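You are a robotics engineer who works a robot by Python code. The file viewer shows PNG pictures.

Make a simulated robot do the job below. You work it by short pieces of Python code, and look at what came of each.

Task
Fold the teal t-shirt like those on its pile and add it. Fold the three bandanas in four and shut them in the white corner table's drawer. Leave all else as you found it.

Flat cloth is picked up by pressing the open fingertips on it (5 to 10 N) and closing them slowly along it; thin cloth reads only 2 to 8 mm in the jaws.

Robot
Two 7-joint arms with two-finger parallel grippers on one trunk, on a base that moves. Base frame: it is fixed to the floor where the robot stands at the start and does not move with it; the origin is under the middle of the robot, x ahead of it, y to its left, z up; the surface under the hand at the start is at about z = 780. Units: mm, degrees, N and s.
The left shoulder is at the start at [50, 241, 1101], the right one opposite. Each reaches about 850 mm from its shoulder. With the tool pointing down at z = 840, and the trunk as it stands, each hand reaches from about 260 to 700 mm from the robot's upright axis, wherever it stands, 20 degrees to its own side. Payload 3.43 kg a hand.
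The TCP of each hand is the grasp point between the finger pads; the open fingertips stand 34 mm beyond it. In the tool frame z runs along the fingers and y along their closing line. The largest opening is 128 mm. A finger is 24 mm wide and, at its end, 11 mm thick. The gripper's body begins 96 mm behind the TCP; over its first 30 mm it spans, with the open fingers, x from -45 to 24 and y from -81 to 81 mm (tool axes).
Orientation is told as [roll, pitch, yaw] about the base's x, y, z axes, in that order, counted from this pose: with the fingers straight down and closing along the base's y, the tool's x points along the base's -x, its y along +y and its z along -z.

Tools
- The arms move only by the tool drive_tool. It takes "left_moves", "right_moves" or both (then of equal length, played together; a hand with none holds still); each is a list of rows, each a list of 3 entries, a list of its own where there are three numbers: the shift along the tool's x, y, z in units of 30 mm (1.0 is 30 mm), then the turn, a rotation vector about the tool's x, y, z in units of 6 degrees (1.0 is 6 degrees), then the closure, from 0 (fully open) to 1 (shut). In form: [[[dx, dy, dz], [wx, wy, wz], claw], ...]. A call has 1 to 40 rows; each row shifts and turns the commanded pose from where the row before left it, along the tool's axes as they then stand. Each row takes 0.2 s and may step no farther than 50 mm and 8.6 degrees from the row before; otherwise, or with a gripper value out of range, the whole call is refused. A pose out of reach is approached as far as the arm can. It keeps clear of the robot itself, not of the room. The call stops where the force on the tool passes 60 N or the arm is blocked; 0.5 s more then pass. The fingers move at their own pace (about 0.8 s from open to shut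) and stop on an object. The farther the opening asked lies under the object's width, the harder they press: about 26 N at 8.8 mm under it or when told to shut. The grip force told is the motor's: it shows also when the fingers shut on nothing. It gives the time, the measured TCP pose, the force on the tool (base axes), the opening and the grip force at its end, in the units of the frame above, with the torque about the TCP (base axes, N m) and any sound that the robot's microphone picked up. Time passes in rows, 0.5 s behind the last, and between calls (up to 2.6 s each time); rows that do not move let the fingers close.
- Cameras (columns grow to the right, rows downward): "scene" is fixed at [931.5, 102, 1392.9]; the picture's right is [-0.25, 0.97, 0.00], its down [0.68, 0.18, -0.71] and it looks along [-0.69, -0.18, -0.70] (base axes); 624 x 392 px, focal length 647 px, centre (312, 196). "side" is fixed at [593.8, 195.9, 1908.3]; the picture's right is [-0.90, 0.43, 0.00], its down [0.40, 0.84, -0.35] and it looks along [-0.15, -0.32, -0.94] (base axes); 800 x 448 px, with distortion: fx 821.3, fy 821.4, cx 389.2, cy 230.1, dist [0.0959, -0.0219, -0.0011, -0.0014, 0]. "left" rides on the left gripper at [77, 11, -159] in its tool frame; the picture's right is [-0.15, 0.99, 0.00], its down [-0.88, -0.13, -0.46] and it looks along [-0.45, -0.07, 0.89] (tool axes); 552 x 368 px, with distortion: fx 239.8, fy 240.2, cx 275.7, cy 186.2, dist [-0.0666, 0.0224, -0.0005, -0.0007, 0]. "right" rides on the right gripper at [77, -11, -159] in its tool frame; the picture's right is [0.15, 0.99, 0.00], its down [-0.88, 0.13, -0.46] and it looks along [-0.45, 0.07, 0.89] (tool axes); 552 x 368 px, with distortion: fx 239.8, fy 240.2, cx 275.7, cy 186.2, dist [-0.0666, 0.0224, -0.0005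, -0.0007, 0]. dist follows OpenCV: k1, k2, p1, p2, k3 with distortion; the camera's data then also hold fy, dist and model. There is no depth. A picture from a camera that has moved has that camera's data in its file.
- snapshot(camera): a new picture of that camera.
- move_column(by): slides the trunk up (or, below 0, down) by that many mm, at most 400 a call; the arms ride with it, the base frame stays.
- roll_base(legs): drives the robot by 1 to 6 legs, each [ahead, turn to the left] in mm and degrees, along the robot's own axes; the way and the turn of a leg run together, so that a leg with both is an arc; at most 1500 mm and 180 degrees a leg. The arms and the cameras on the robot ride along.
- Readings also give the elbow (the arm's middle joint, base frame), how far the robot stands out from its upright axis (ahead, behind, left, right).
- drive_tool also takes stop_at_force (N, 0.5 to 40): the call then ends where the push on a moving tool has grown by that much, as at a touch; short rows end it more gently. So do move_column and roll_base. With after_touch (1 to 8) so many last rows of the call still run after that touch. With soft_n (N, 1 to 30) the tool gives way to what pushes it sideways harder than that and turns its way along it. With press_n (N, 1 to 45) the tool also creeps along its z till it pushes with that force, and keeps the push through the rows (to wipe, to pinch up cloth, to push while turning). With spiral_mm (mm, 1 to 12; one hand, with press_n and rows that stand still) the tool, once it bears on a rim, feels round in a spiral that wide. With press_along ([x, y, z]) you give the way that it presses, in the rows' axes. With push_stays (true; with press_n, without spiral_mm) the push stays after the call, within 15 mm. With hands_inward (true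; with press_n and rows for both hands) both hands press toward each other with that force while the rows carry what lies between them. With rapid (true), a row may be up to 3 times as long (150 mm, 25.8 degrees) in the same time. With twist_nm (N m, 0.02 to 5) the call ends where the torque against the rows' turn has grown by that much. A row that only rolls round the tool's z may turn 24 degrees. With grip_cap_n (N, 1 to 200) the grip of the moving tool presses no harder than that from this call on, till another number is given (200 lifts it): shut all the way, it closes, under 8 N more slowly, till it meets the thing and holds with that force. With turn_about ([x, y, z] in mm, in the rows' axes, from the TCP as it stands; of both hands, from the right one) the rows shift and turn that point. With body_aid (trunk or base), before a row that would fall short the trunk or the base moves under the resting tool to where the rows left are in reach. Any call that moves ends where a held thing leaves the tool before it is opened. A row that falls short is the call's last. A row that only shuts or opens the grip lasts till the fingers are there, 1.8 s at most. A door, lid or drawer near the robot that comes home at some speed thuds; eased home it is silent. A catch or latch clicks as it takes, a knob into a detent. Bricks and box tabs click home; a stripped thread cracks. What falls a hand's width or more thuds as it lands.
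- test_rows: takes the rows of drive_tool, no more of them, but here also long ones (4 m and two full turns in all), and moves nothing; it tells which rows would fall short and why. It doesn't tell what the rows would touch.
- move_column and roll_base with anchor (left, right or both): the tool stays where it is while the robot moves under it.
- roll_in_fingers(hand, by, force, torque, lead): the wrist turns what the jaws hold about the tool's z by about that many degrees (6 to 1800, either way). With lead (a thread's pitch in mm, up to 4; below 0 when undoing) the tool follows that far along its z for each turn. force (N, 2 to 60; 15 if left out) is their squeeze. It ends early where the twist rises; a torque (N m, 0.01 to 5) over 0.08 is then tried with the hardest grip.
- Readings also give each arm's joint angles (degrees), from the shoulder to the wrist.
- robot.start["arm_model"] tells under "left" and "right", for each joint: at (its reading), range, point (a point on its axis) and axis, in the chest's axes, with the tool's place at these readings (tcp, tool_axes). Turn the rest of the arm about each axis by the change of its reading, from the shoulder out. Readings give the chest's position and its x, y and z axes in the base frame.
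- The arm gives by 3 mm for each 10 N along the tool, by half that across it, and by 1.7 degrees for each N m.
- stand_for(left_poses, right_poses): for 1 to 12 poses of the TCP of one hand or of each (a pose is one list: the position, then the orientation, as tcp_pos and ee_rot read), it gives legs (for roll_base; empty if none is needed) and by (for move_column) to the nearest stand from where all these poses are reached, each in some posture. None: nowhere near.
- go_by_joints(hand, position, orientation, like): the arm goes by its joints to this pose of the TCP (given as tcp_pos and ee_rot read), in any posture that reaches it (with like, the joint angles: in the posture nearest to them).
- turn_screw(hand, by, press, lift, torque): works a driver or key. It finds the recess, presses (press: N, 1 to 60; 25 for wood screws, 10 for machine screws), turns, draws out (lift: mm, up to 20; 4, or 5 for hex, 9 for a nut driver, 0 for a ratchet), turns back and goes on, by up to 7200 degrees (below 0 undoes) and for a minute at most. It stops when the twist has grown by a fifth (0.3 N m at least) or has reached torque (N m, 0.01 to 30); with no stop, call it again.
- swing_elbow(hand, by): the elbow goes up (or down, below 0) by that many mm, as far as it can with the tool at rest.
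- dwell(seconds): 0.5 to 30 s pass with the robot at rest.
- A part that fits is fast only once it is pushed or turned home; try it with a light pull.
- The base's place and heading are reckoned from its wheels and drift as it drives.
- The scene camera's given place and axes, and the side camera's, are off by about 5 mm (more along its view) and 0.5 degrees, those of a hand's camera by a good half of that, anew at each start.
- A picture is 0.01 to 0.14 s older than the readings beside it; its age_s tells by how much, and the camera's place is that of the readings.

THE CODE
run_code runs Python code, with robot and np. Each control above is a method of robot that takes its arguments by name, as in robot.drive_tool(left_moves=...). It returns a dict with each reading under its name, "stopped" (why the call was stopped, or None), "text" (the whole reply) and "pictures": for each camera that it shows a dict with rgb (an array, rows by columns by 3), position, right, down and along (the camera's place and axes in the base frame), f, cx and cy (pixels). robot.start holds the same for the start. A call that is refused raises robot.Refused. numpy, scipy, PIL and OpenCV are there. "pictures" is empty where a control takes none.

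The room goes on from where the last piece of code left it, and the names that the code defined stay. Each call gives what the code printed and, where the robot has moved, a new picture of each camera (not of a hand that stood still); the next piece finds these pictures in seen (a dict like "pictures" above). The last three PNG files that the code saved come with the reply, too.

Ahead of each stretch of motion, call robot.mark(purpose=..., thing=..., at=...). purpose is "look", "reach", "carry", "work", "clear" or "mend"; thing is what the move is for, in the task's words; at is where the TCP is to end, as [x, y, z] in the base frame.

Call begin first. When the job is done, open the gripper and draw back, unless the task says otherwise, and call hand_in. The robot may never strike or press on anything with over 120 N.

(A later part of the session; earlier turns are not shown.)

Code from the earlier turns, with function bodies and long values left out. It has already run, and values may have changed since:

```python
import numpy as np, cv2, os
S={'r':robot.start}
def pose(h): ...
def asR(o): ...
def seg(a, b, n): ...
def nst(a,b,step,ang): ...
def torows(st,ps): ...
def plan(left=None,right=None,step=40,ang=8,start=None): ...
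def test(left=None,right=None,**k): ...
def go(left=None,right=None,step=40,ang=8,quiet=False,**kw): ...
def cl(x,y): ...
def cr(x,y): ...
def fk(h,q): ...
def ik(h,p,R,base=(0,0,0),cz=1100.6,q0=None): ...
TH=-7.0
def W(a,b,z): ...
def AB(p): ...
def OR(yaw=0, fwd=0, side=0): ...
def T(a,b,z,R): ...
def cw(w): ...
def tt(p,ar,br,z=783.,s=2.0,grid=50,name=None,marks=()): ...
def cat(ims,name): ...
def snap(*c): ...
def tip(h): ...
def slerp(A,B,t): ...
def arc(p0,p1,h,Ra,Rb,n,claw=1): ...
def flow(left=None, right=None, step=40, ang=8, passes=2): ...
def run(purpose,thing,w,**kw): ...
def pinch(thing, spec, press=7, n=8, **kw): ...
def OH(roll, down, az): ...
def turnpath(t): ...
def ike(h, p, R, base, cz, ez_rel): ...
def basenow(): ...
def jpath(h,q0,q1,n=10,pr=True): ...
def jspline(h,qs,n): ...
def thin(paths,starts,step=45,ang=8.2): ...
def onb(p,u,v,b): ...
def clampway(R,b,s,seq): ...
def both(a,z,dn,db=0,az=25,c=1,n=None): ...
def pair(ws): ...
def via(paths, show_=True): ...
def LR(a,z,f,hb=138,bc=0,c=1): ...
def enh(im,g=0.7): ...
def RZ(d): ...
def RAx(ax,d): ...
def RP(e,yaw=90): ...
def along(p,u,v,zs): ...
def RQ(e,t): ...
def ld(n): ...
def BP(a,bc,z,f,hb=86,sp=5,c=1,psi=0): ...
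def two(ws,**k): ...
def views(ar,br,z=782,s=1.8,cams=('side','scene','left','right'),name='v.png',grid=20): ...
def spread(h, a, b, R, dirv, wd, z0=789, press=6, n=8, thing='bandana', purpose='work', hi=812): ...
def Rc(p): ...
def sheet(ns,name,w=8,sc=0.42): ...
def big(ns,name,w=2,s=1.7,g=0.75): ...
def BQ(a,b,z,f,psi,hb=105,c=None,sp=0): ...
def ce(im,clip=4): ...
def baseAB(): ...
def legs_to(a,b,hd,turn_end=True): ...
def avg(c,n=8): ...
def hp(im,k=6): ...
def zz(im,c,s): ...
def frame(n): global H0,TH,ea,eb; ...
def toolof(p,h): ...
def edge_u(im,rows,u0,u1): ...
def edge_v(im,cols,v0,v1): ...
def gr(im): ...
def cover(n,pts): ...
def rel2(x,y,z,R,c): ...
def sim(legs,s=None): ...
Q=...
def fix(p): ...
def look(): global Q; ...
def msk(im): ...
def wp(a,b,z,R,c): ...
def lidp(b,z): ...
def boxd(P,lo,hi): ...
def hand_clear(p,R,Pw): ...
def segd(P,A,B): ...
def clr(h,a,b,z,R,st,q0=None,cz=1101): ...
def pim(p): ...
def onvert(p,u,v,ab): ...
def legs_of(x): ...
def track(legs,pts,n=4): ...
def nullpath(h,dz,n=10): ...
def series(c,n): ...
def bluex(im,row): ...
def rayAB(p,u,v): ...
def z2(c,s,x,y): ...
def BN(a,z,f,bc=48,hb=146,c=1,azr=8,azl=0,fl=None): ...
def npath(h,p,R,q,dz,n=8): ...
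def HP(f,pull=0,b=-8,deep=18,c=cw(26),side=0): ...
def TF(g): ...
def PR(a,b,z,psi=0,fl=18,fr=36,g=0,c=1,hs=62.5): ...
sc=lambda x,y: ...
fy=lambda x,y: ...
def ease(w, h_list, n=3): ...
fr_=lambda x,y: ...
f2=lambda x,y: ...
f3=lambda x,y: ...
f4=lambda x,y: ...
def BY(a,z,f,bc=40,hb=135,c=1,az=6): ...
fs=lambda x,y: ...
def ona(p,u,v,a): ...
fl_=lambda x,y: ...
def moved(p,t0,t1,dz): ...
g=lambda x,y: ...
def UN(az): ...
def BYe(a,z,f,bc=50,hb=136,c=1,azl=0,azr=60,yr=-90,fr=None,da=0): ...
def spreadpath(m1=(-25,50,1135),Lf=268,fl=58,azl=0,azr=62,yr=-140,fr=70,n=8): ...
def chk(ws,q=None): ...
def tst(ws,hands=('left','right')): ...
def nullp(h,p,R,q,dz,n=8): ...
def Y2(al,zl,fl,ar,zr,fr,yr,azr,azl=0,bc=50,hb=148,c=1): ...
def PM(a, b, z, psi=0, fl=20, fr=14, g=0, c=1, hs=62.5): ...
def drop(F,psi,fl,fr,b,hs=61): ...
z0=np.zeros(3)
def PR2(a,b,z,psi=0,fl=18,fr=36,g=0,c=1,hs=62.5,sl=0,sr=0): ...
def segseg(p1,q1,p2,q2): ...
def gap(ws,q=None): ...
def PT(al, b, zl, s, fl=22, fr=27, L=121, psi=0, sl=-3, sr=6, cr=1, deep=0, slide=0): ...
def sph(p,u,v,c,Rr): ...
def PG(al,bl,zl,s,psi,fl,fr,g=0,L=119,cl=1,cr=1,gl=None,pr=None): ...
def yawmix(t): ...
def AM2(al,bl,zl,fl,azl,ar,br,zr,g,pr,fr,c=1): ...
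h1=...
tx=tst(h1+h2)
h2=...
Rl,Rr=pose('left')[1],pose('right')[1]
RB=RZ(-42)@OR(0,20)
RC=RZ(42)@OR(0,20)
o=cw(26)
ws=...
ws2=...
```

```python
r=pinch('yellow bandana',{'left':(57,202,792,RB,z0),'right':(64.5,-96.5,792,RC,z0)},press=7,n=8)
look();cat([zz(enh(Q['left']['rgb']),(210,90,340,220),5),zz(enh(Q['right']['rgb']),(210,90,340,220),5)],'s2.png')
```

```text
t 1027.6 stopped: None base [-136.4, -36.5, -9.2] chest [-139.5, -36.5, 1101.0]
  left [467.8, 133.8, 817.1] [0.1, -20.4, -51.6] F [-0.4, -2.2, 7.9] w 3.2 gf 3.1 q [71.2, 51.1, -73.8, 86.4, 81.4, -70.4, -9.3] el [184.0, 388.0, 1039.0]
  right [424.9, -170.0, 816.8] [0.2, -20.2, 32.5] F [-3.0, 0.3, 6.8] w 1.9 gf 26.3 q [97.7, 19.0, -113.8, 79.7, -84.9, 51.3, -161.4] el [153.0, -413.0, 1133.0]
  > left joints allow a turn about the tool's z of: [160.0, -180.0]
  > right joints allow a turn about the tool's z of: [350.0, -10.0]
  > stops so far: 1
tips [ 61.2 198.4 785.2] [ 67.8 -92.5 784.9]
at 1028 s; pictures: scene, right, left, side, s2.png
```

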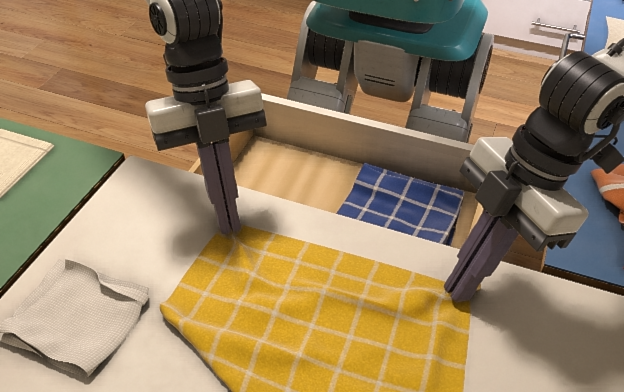

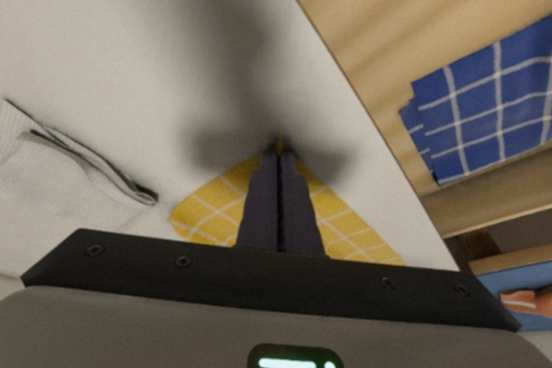

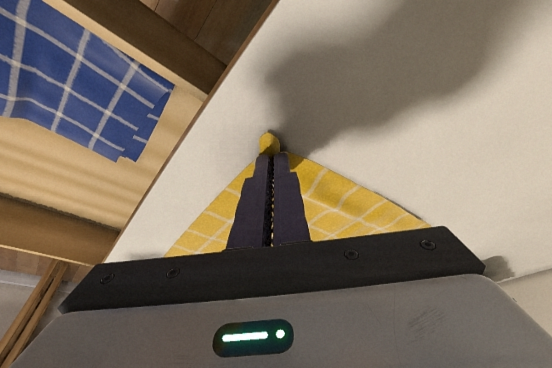

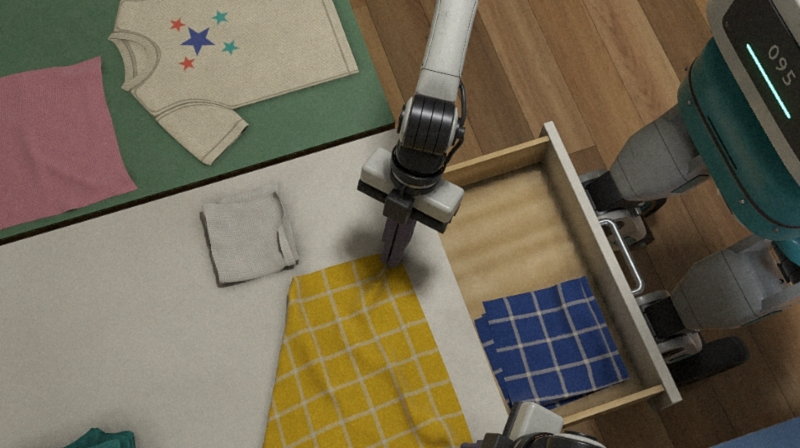

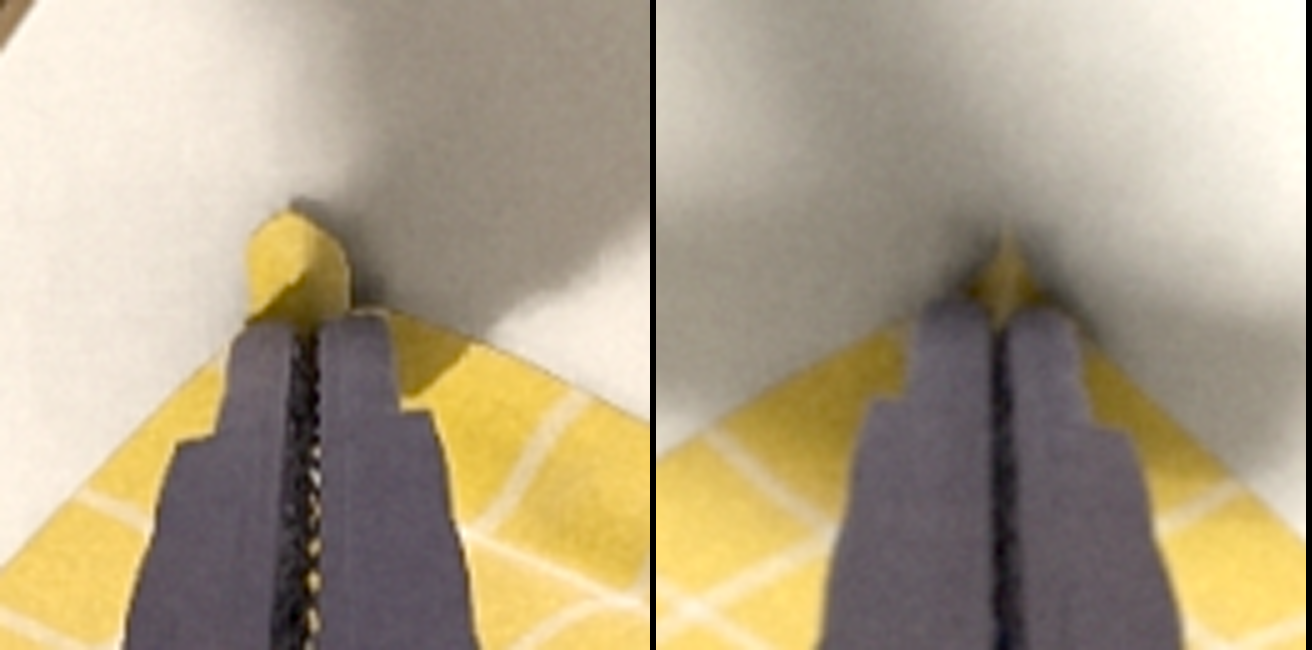

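```python
def RR(a,z,f,bc=53,hb=142,hd=40,c=1,da=0): return wp(a-da,bc+hb,z,RZ(-hd)@OR(0,f),c),wp(a+da,bc-hb,z,RZ(hd)@OR(0,f),c)
lf=[RR(66,815,22,hb=143,da=3,hd=42),RR(70,900,32,da=2),RR(55,1010,44),RR(20,1100,52),RR(-20,1140,54)]
ly=[RR(-46,1115,54),RR(-48,1068,52),RR(28,1040,54),RR(132,986,58),RR(215,948,60),RR(256,926,62)]
bk=[RR(222,900,60),RR(145,878,52),RR(88,835,40),RR(60,795,30)]
tx=tst(lf+ly+bk);print(tx)
if 'every row' in tx:
    r=run('mend','yellow bandana',ease(two(lf,step=22,ang=5,passes=1),None))
```

```text
right hand would fall short: row 11 (row 11: joint 7 at its end (1 is at the shoulder); short by 32.0 mm and 1.0 degrees)
at 1028 s; pictures: scene, side
```

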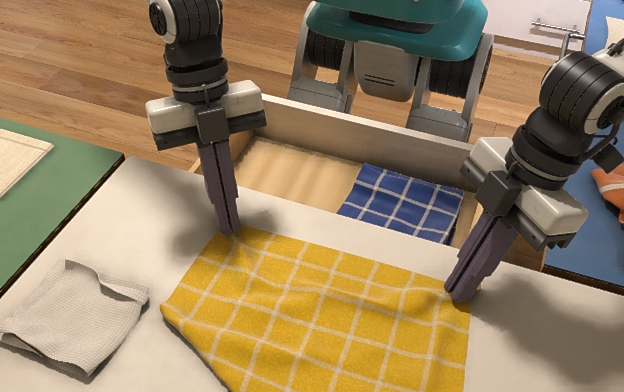

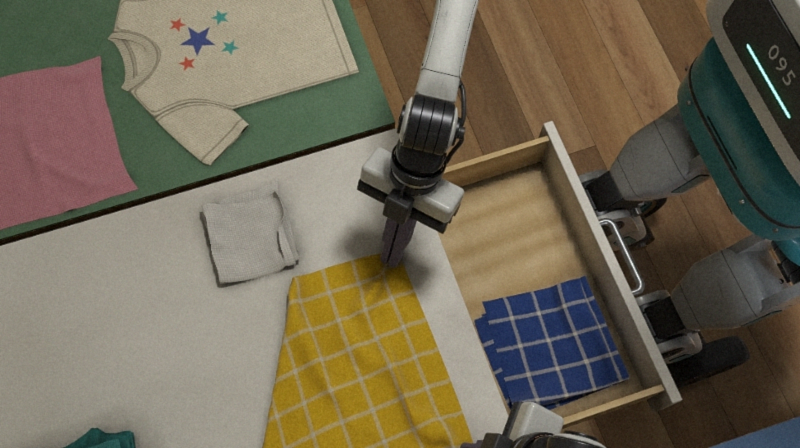

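```python
lf=[RR(66,815,22,hb=143,da=3,hd=42),RR(70,900,32,da=2,hd=39),RR(55,1010,44,hd=36),RR(20,1100,52,hd=34),RR(-20,1140,54,hd=34)]
ly=[RR(-46,1115,54,hd=34),RR(-48,1068,52,hd=34),RR(28,1040,54,hd=32),RR(132,986,58,hd=28),RR(215,948,60,hd=24),RR(256,926,62,hd=22)]
bk=[RR(222,900,60,hd=24),RR(145,878,52,hd=30),RR(88,835,40,hd=36),RR(60,795,30,hd=40)]
tx=tst(lf+ly+bk);print(tx)
if 'every row' in tx:
    r=run('mend','yellow bandana',ease(two(lf,step=22,ang=5,passes=1),None))
```

```text
every row is in reach
t 1028.5 stopped: stopped in row 3 (left hand): the held thing left the tool; the commanded pose is now the measured one base [-136.4, -36.5, -9.2] chest [-138.3, -36.6, 1100.9]
  left [467.9, 131.9, 853.3] [0.1, -23.1, -50.8] F [0.4, 0.2, -0.1] w 0.0 gf 20.5 q [73.0, 53.2, -71.3, 89.8, 82.7, -71.9, -7.4] el [179.0, 396.0, 1048.0]
  right [425.0, -169.6, 854.4] [0.0, -23.0, 32.5] F [-1.4, 0.3, -1.9] w 1.9 gf 26.3 q [101.4, 21.7, -112.1, 84.1, -85.4, 51.9, -159.4] el [144.0, -425.0, 1152.0]
  > left joints allow a turn about the tool's z of: [160.0, -180.0]
  > right joints allow a turn about the tool's z of: [350.0, -10.0]
  > stops so far: 1
  > stopped in row 3 (left hand): the held thing left the tool; the commanded pose is now the measured one
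tips [ 62.8 195.7 822. ] [ 69.1 -91.2 823.1]
at 1029 s; pictures: scene, right, left, side
```

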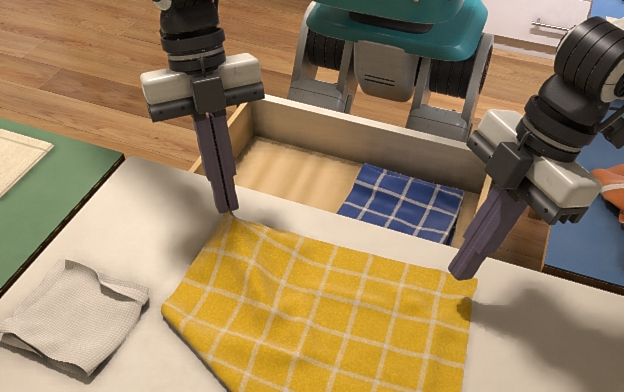

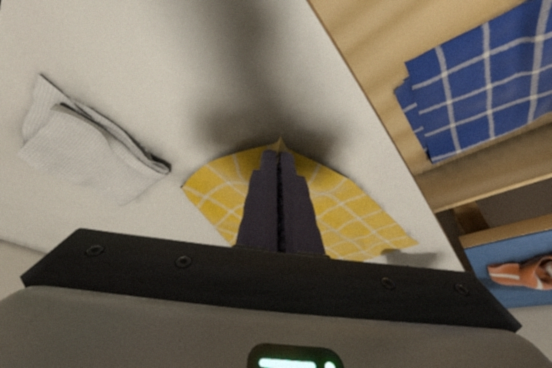

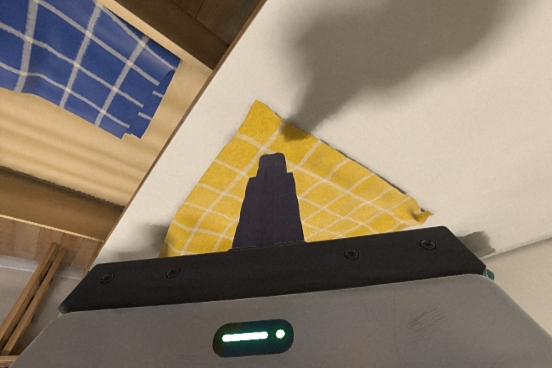

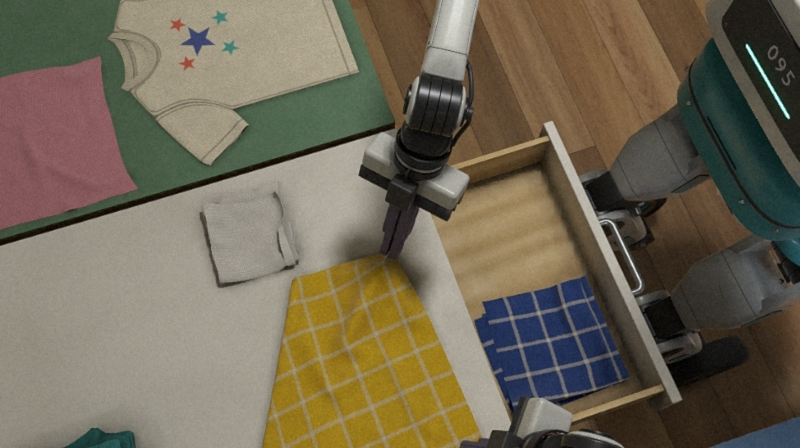

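```python
look();cat([tt(Q['left'],(-10,130),(140,280),782,4,10),tt(Q['scene'],(-10,130),(140,280),782,4,10),zz(enh(Q['right']['rgb']),(230,110,330,220),5)],'s3.png')
```

```text
at 1029 s; pictures: s3.png
```

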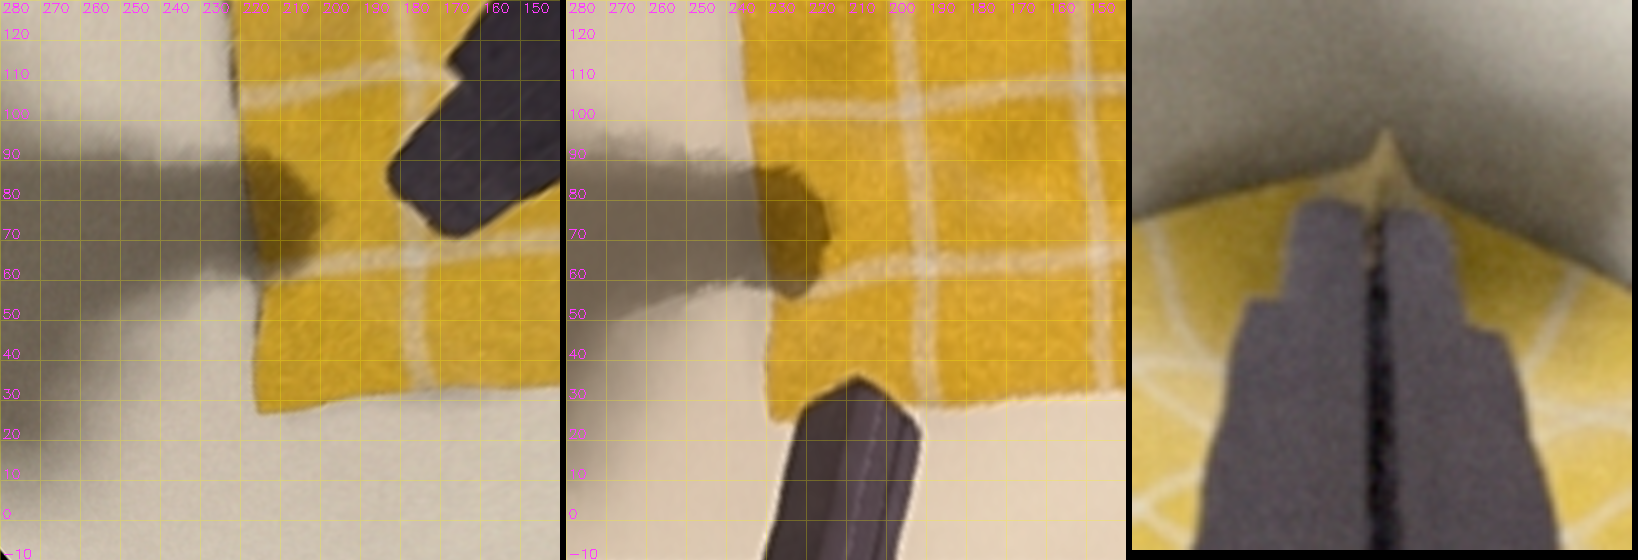

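```python
RB=RZ(-42)@OR(0,15);Rr=pose('right')[1]
w={'left':[wp(58,194,815,RZ(-42)@OR(0,19),cw(20)),wp(53,193,806,RB,cw(33)),wp(53,193,804,RB,cw(33))],'right':[wp(68,-85,818,Rr,1),wp(67,-78,812,Rr,1),wp(67,-76,810,Rr,1)]}
r=run('mend','yellow bandana',w,quiet=True)
r=pinch('yellow bandana',{'left':(54,192,791,RB,z0)},press=7,n=9)
look();cat([zz(enh(Q['left']['rgb']),(210,90,340,220),5),zz(Q['scene']['rgb'],(410,240,510,340),6)],'s4.png')
```

```text
tips [ 52.8 192.8 804.1] [ 66.5 -76.2 810. ]
t 1036.1 stopped: None base [-136.4, -36.5, -9.2] chest [-138.9, -36.7, 1101.0]
  left [464.2, 123.4, 816.9] [0.2, -15.4, -51.4] F [-0.7, 0.8, 7.2] w 1.9 gf 25.7 q [72.6, 46.9, -74.1, 84.3, 79.6, -76.5, -6.8] el [198.0, 369.0, 1039.0]
  right [425.5, -154.3, 841.7] [-0.1, -23.0, 32.5] F [-0.7, -0.1, 0.9] w 1.9 gf 26.0 q [99.9, 19.2, -112.5, 82.8, -86.8, 50.9, -157.5] el [151.0, -413.0, 1145.0]
  > left joints allow a turn about the tool's z of: [160.0, -180.0]
  > stops so far: 1
tips [ 57.3 189.5 784.1] [ 67.1 -76.  810.4]
at 1036 s; pictures: scene, right, left, side, s4.png
```

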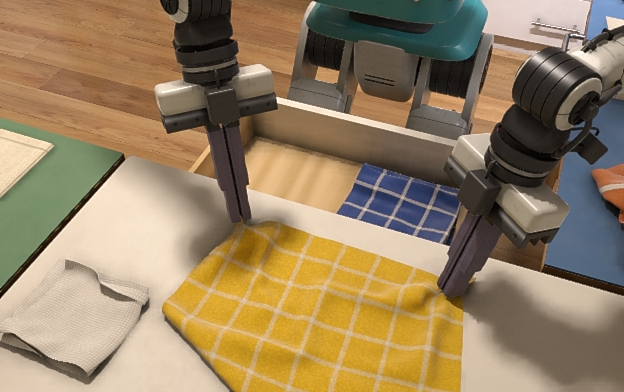

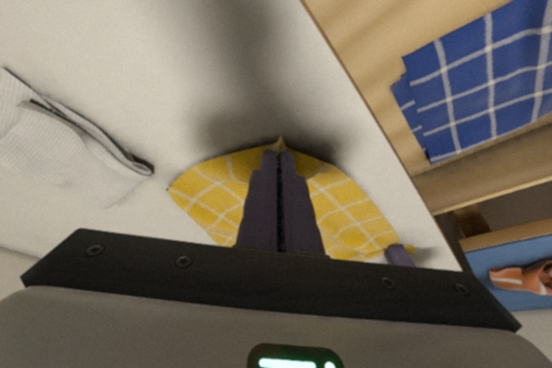

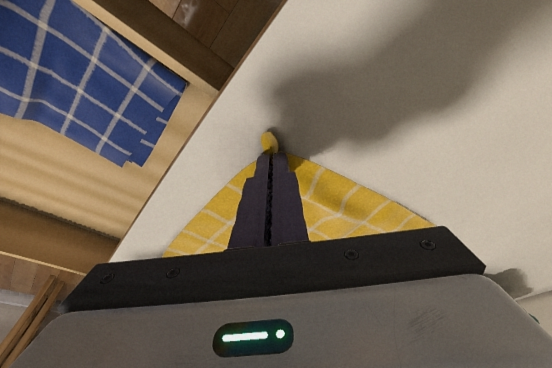

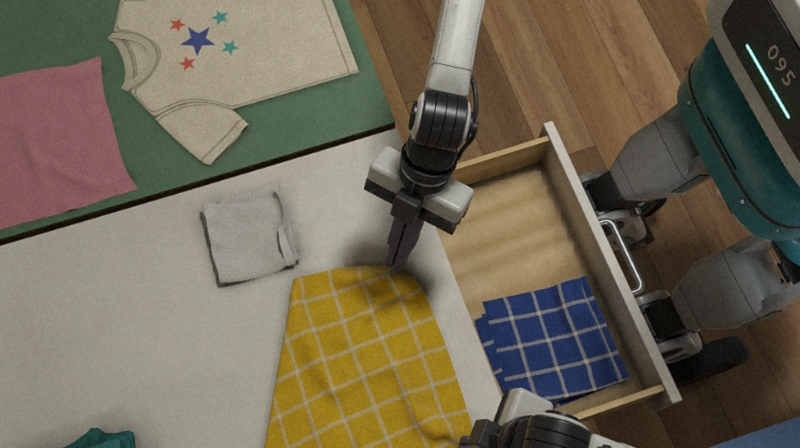

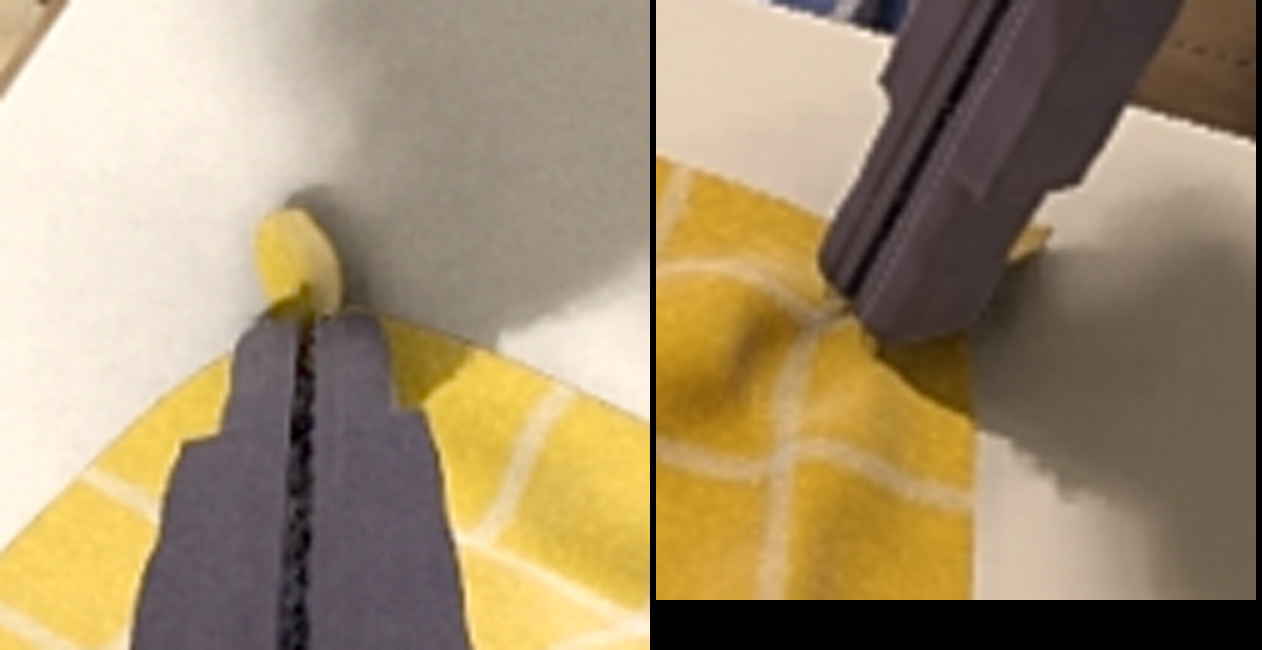

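```python
lf=[RR(62,825,22,bc=56,hb=133,da=3,hd=42),RR(68,900,31,hb=134,da=2,hd=39),RR(55,1010,43,hb=134,hd=36),RR(20,1100,51,hb=134,hd=34),RR(-20,1135,53,hb=134,hd=34)]
r=run('mend','yellow bandana',ease(two(lf,step=22,ang=5,passes=1),None))
```

```text
t 1041.0 stopped: None base [-136.4, -36.5, -9.2] chest [-138.3, -36.5, 1101.7]
  left [375.8, 145.2, 1152.2] [-0.6, -52.3, -43.1] F [-1.0, -1.0, -0.3] w 1.6 gf 25.7 q [88.9, 73.3, -48.1, 115.4, 98.6, -75.2, 12.0] el [99.0, 466.0, 1113.0]
  right [325.7, -149.3, 1155.8] [0.4, -52.8, 24.5] F [-0.3, 0.4, -0.7] w 1.9 gf 25.7 q [133.2, 40.8, -98.1, 118.0, -91.6, 56.0, -126.5] el [23.0, -497.0, 1269.0]
  > left joints allow a turn about the tool's z of: [180.0, -160.0]
  > right joints allow a turn about the tool's z of: [300.0, -40.0]
  > stops so far: 1
tips [ -18.1  187.4 1131.4] [ -19.7  -80.8 1135.2]
at 1041 s; pictures: scene, right, left, side
```

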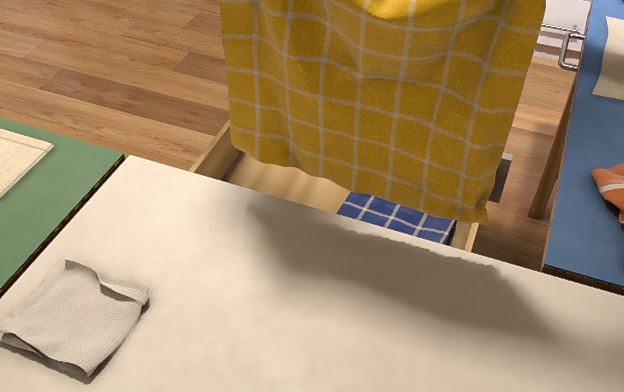

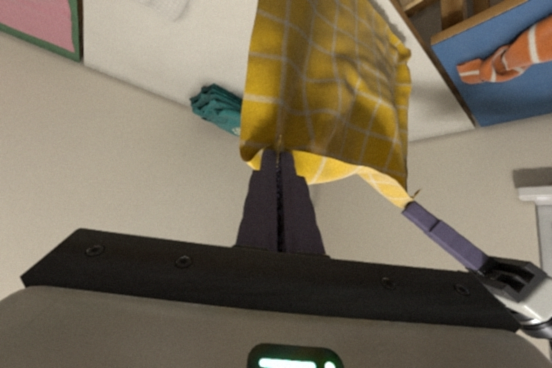

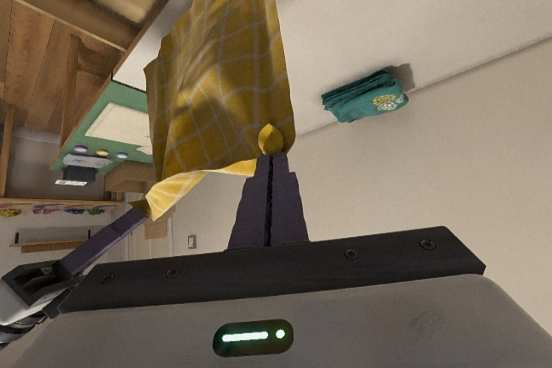

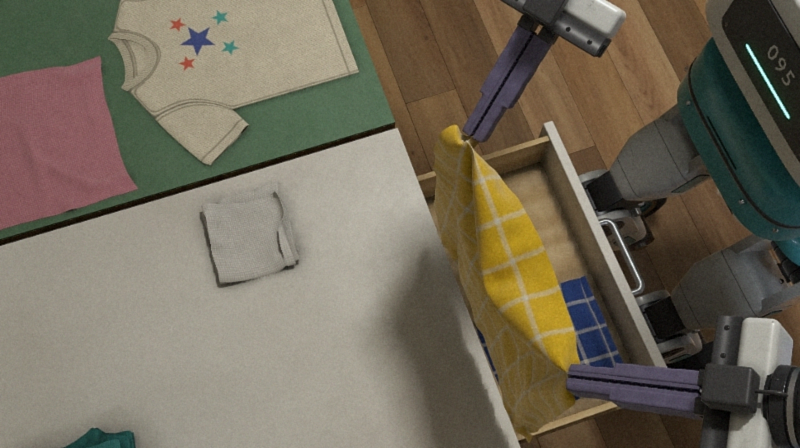

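```python
ly=[RR(-50,1110,53,hd=34,hb=136),RR(-54,1062,52,hd=34,hb=137),RR(25,1032,54,hd=32,hb=138),RR(128,980,58,hd=28,hb=139),RR(208,942,60,hd=24,hb=139),RR(248,920,62,hd=22,hb=139)]
r=run('work','yellow bandana',ease(two(ly,step=22,ang=5,passes=1),None))
look();views((-40,330),(-160,260),782,1.8,('side','scene'),'s1.png')
```

```text
t 1047.8 stopped: None base [-136.4, -36.5, -9.2] chest [-138.3, -36.5, 1101.9]
  left [634.0, 104.3, 937.1] [0.9, -62.3, -32.0] F [-1.3, -0.9, -0.4] w 1.6 gf 25.7 q [67.8, 45.4, -63.4, 74.9, 67.3, -33.6, 5.3] el [197.0, 364.0, 1023.0]
  right [585.0, -193.7, 936.4] [-0.3, -62.1, 13.2] F [-1.1, 0.4, 2.2] w 1.9 gf 26.5 q [95.0, 20.2, -109.0, 73.1, -139.5, 29.6, -110.0] el [151.0, -418.0, 1121.0]
  > left joints allow a turn about the tool's z of: [190.0, -230.0]
  > right joints allow a turn about the tool's z of: [350.0, -120.0]
  > stops so far: 1
tips [249.1 192.9 921.3] [248.8 -86.6 920.5]
at 1048 s; pictures: scene, right, left, side, s1.png
```

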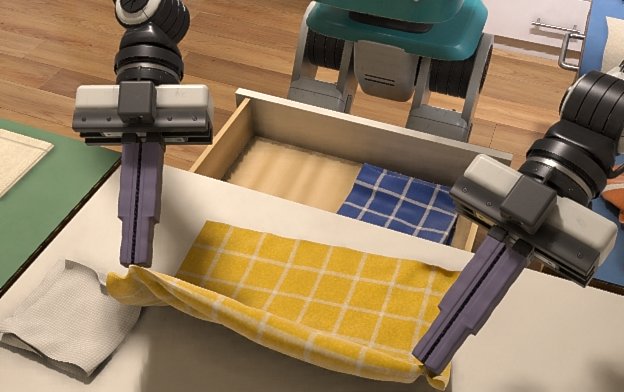

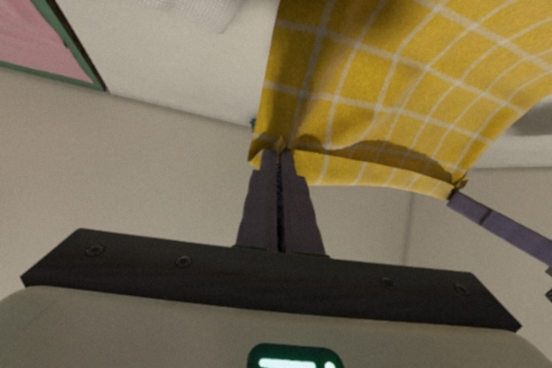

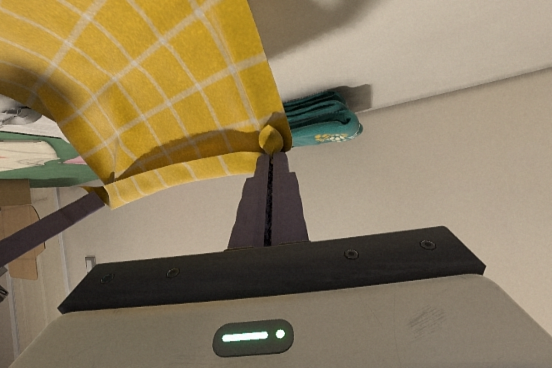

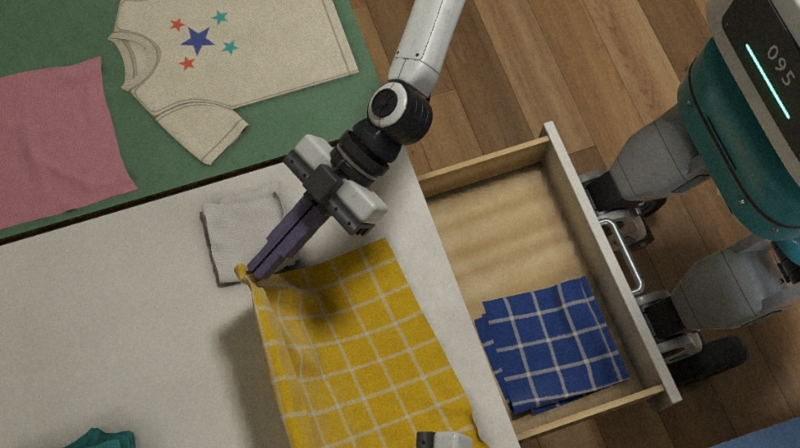

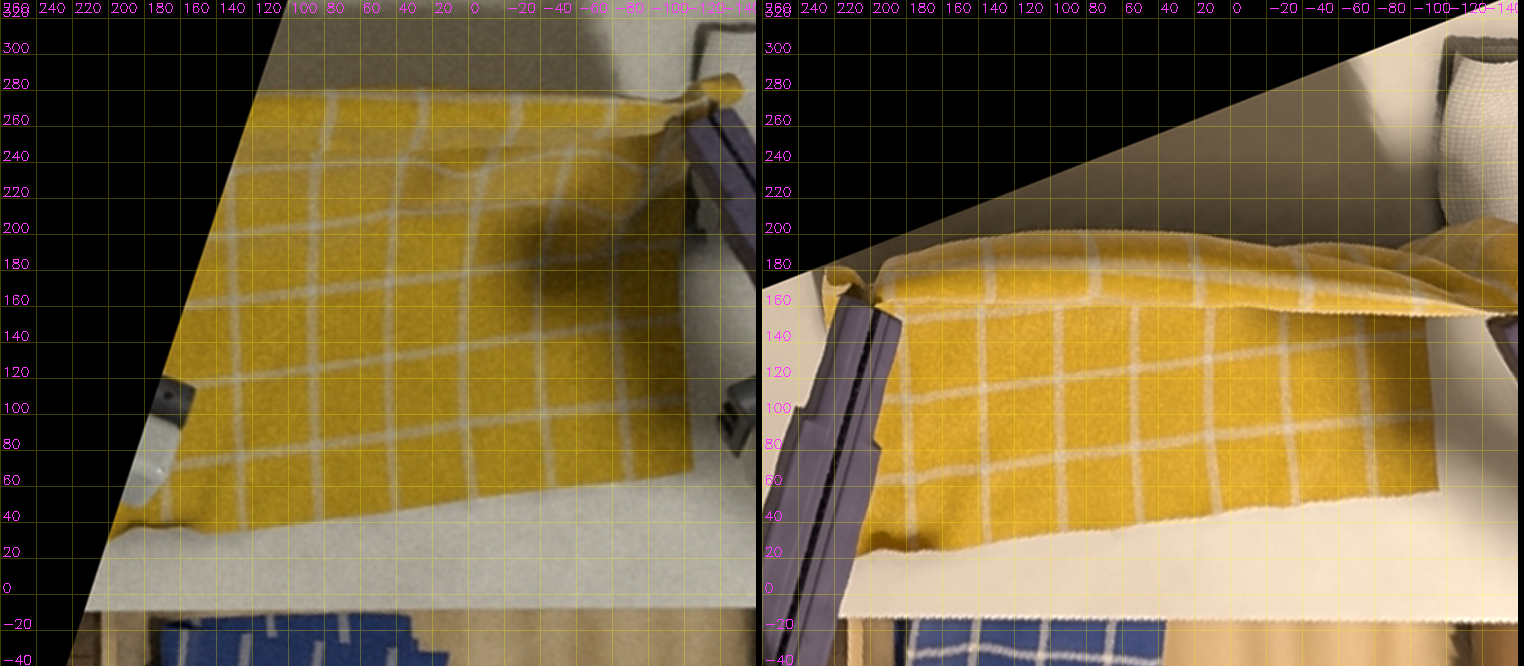

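```python
cat([zz(enh(Q['side']['rgb']),(220,235,330,345),6),zz(Q['scene']['rgb'],(90,235,210,335),6)],'s2.png')
cat([zz(enh(Q['right']['rgb']),(225,80,365,220),5),zz(enh(Q['left']['rgb']),(190,80,330,220),5)],'s3.png')
cat([tt(Q['left'],(-10,200),(20,280),782,3,20),tt(Q['right'],(-10,200),(-160,100),782,3,20)],'s4.png')
```

```text
at 1048 s; pictures: s2.png, s3.png, s4.png
```

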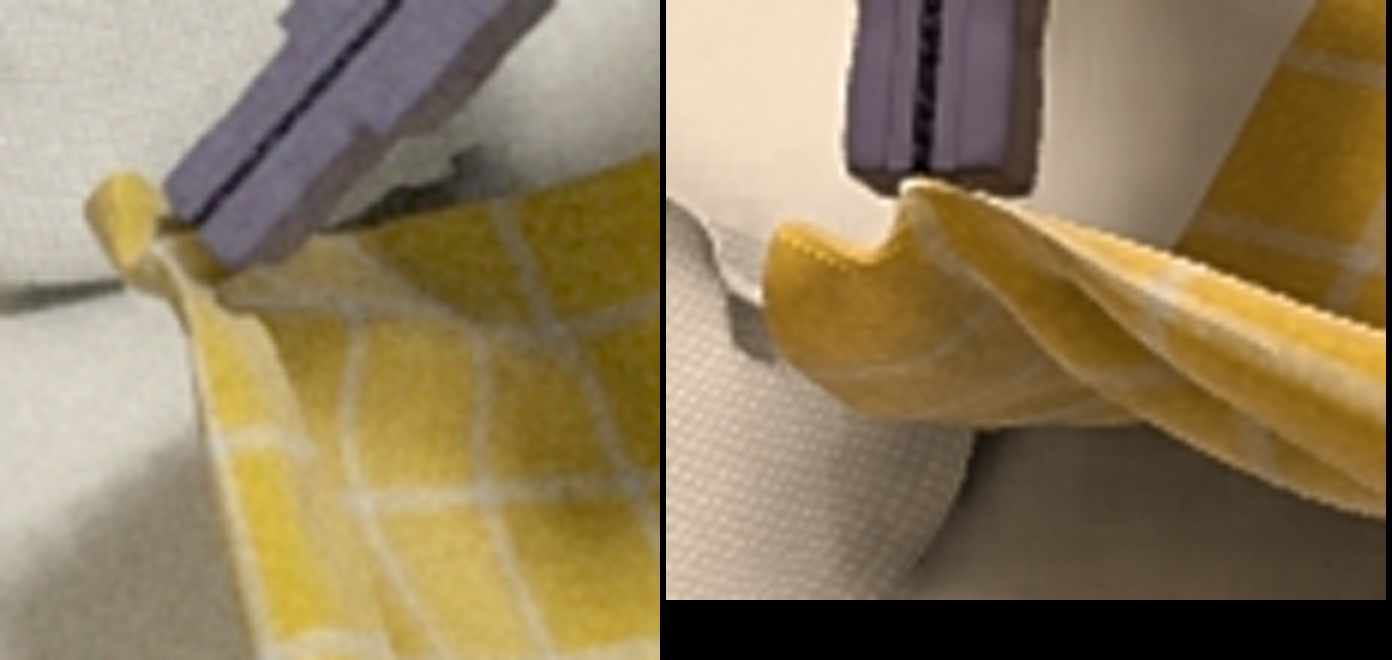

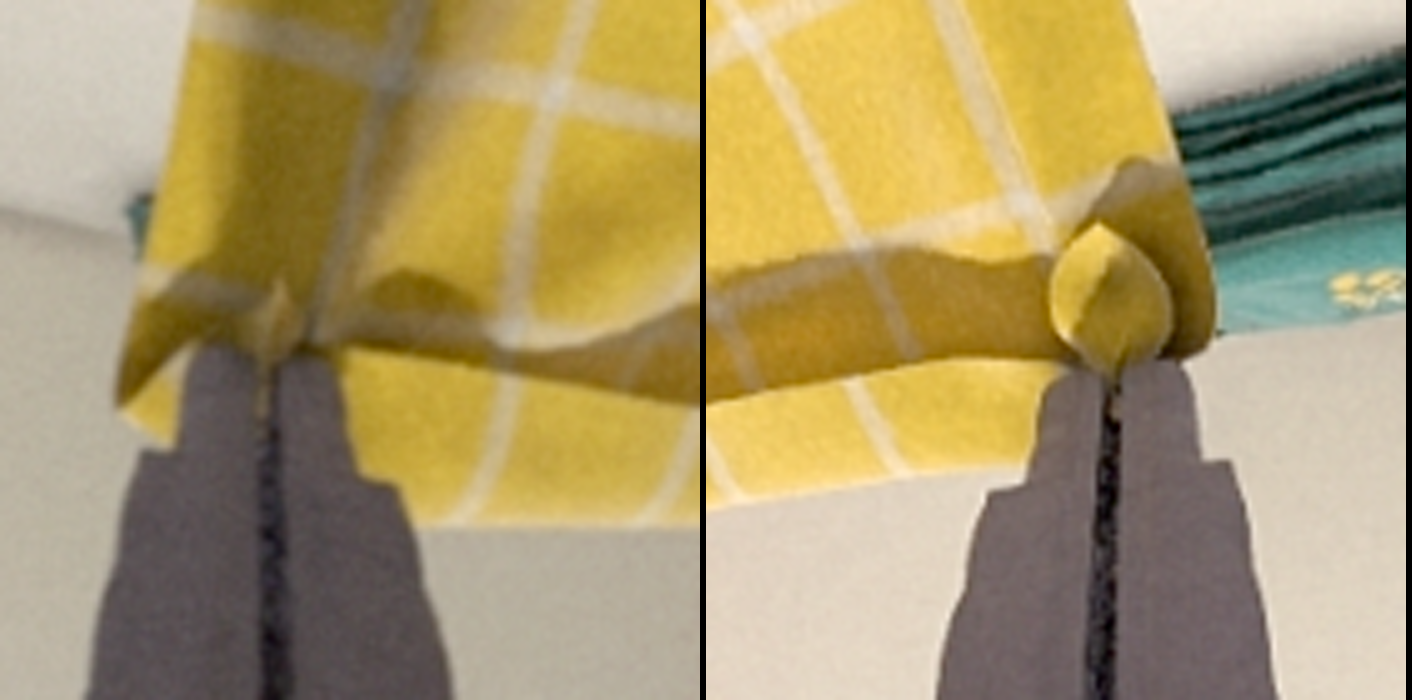

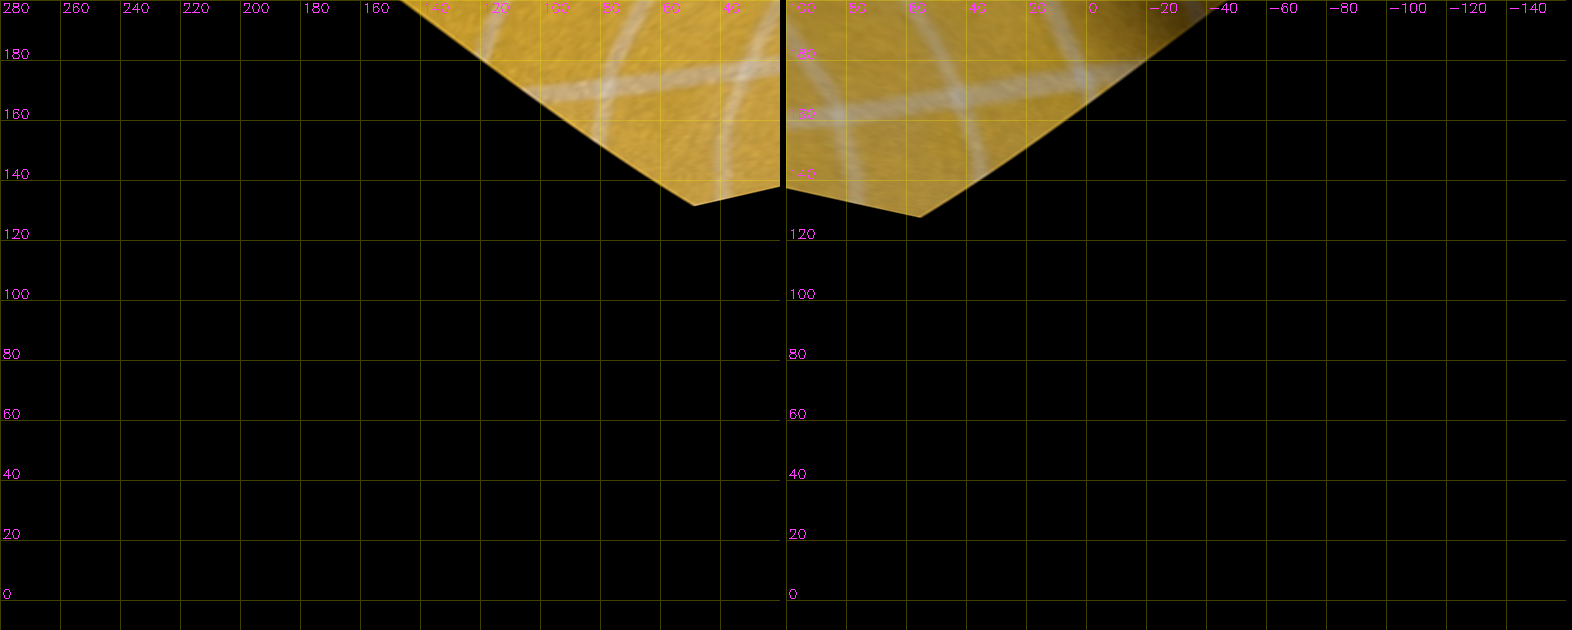

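```python
def gap2(ws,da,q,cz=1101,dh=0):
    a0,b0,h0=baseAB();B=W(a0+da,b0,0);bs=(B[0],B[1],h0+TH+dh);q=dict(q)
    for x in ws:
        P={};E={}
        for h,y in zip(('left','right'),x):
            q[h],E[h],P[h]=ik(h,y[0],y[1],bs,cz,q[h])
        print(da,dh,AB(x[0][0]+34*x[0][1][:,2]).round(),'gap %.0f'%segseg(P['left'][3],P['left'][5],P['right'][3],P['right'][5]),'e %.0f %.0f'%(E['left'],E['right']),q['left'].round(),q['right'].round())
qq={'left':[84,-1,-88,23,79,-72,-154],'right':[97,-16,-118,52,-85,63,-109]}
gap2([PR(125,52,785,0,14,20,hs=61)],0,qq)
qq={'left':[88,15,-85,60,79,-72,-140],'right':[97,-10,-118,60,-85,63,-109]}
for da in (0,30,45,60):
    for fl,fr in ((18,28),(22,34)):
        print(fl,fr,end=' ');gap2([PR(136,44,785,7,fl,fr,hs=61)],da,qq)
print([l for l in S['r']['text'].split('\n') if 'stands' in l or 'trunk' in l])
```

```text
0 0 [186.  52. 785.] gap 55 e 0 0 [  84.   -1.  -88.   23.   80.  -73. -155.] [  97.  -17. -118.   51.  -85.   63. -110.]
18 28 0 0 [197.  51. 785.] gap 90 e 0 0 [  84.   -0.  -89.   28.   76.  -70. -143.] [ 100.  -10. -121.   66.  -96.   55. -103.]
22 34 0 0 [197.  51. 785.] gap 113 e 0 0 [  84.    6.  -91.   40.   72.  -68. -134.] [ 101.  -10. -123.   73. -107.   53.  -92.]
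18 28 30 0 [197.  51. 785.] gap 115 e 0 0 [  84.    9.  -91.   48.   73.  -73. -131.] [ 102.   -9. -121.   75.  -99.   56.  -96.]
22 34 30 0 [197.  51. 785.] gap 131 e 0 0 [  84.   13.  -92.   56.   69.  -71. -125.] [ 102.   -8. -122.   80. -110.   56.  -85.]
18 28 45 0 [197.  51. 785.] gap 123 e 0 0 [  84.   13.  -91.   55.   72.  -74. -127.] [ 103.   -9. -121.   78. -101.   57.  -92.]
22 34 45 0 [197.  51. 785.] gap 138 e 0 0 [  84.   15.  -92.   62.   68.  -72. -122.] [ 102.   -8. -121.   84. -112.   58.  -82.]
18 28 60 0 [197.  51. 785.] gap 129 e 0 0 [  84.   15.  -91.   62.   72.  -74. -124.] [ 103.   -8. -120.   82. -102.   58.  -89.]
22 34 60 0 [197.  51. 785.] gap 143 e 0 0 [  84.   18.  -92.   68.   67.  -73. -119.] [ 102.   -8. -121.   87. -113.   60.  -79.]
['trunk travel left (down, up): [-272.0, 129.0]', 'stands out: [780.0, 280.0, 520.0, 400.0]']
at 1048 s; pictures: none, as the robot has not moved
```

```python
def RS(al,ar,z,f,hl,hr,bl=189,br=-89,c=1): return wp(al,bl,z,RZ(hl)@OR(0,f),c),wp(ar,br,z,RZ(hr)@OR(0,f),c)
bk=[RS(216,236,898,59,-22,25),RS(140,168,876,51,-26,32),RS(84,117,836,39,-31,40),RS(57,92,799,28,-34,45)]
tx=tst(bk);print(tx)
r=run('work','yellow bandana',ease(two(bk,step=20,ang=5,passes=1),None))
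look();views((-40,260),(-160,280),783,1.7,('side','scene'),'s1.png')
cat([tt(Q['left'],(-10,130),(120,260),783,4,10),tt(Q['right'],(30,170),(-160,-20),783,4,10)],'s2.png')
```

```text
every row is in reach
t 1051.3 stopped: None base [-136.4, -36.5, -9.2] chest [-138.3, -36.5, 1100.6]
  left [457.8, 125.5, 829.4] [-0.5, -28.3, -43.0] F [0.7, 0.1, 1.3] w 1.6 gf 25.5 q [67.4, 56.9, -71.2, 97.5, 75.9, -63.0, 5.1] el [161.0, 412.0, 1035.0]
  right [446.5, -173.0, 829.1] [0.0, -28.2, 35.6] F [-0.3, 0.2, 1.3] w 1.9 gf 25.8 q [102.5, 20.1, -121.5, 81.0, -79.7, 38.2, -166.5] el [146.0, -419.0, 1155.0]
  > left joints allow a turn about the tool's z of: [180.0, -170.0]
  > right joints allow a turn about the tool's z of: [350.0, 0.0]
  > stops so far: 1
tips [ 57.1 187.3 799.5] [ 92.3 -88.5 799.1]
at 1051 s; pictures: scene, right, left, side, s1.png, s2.png
```

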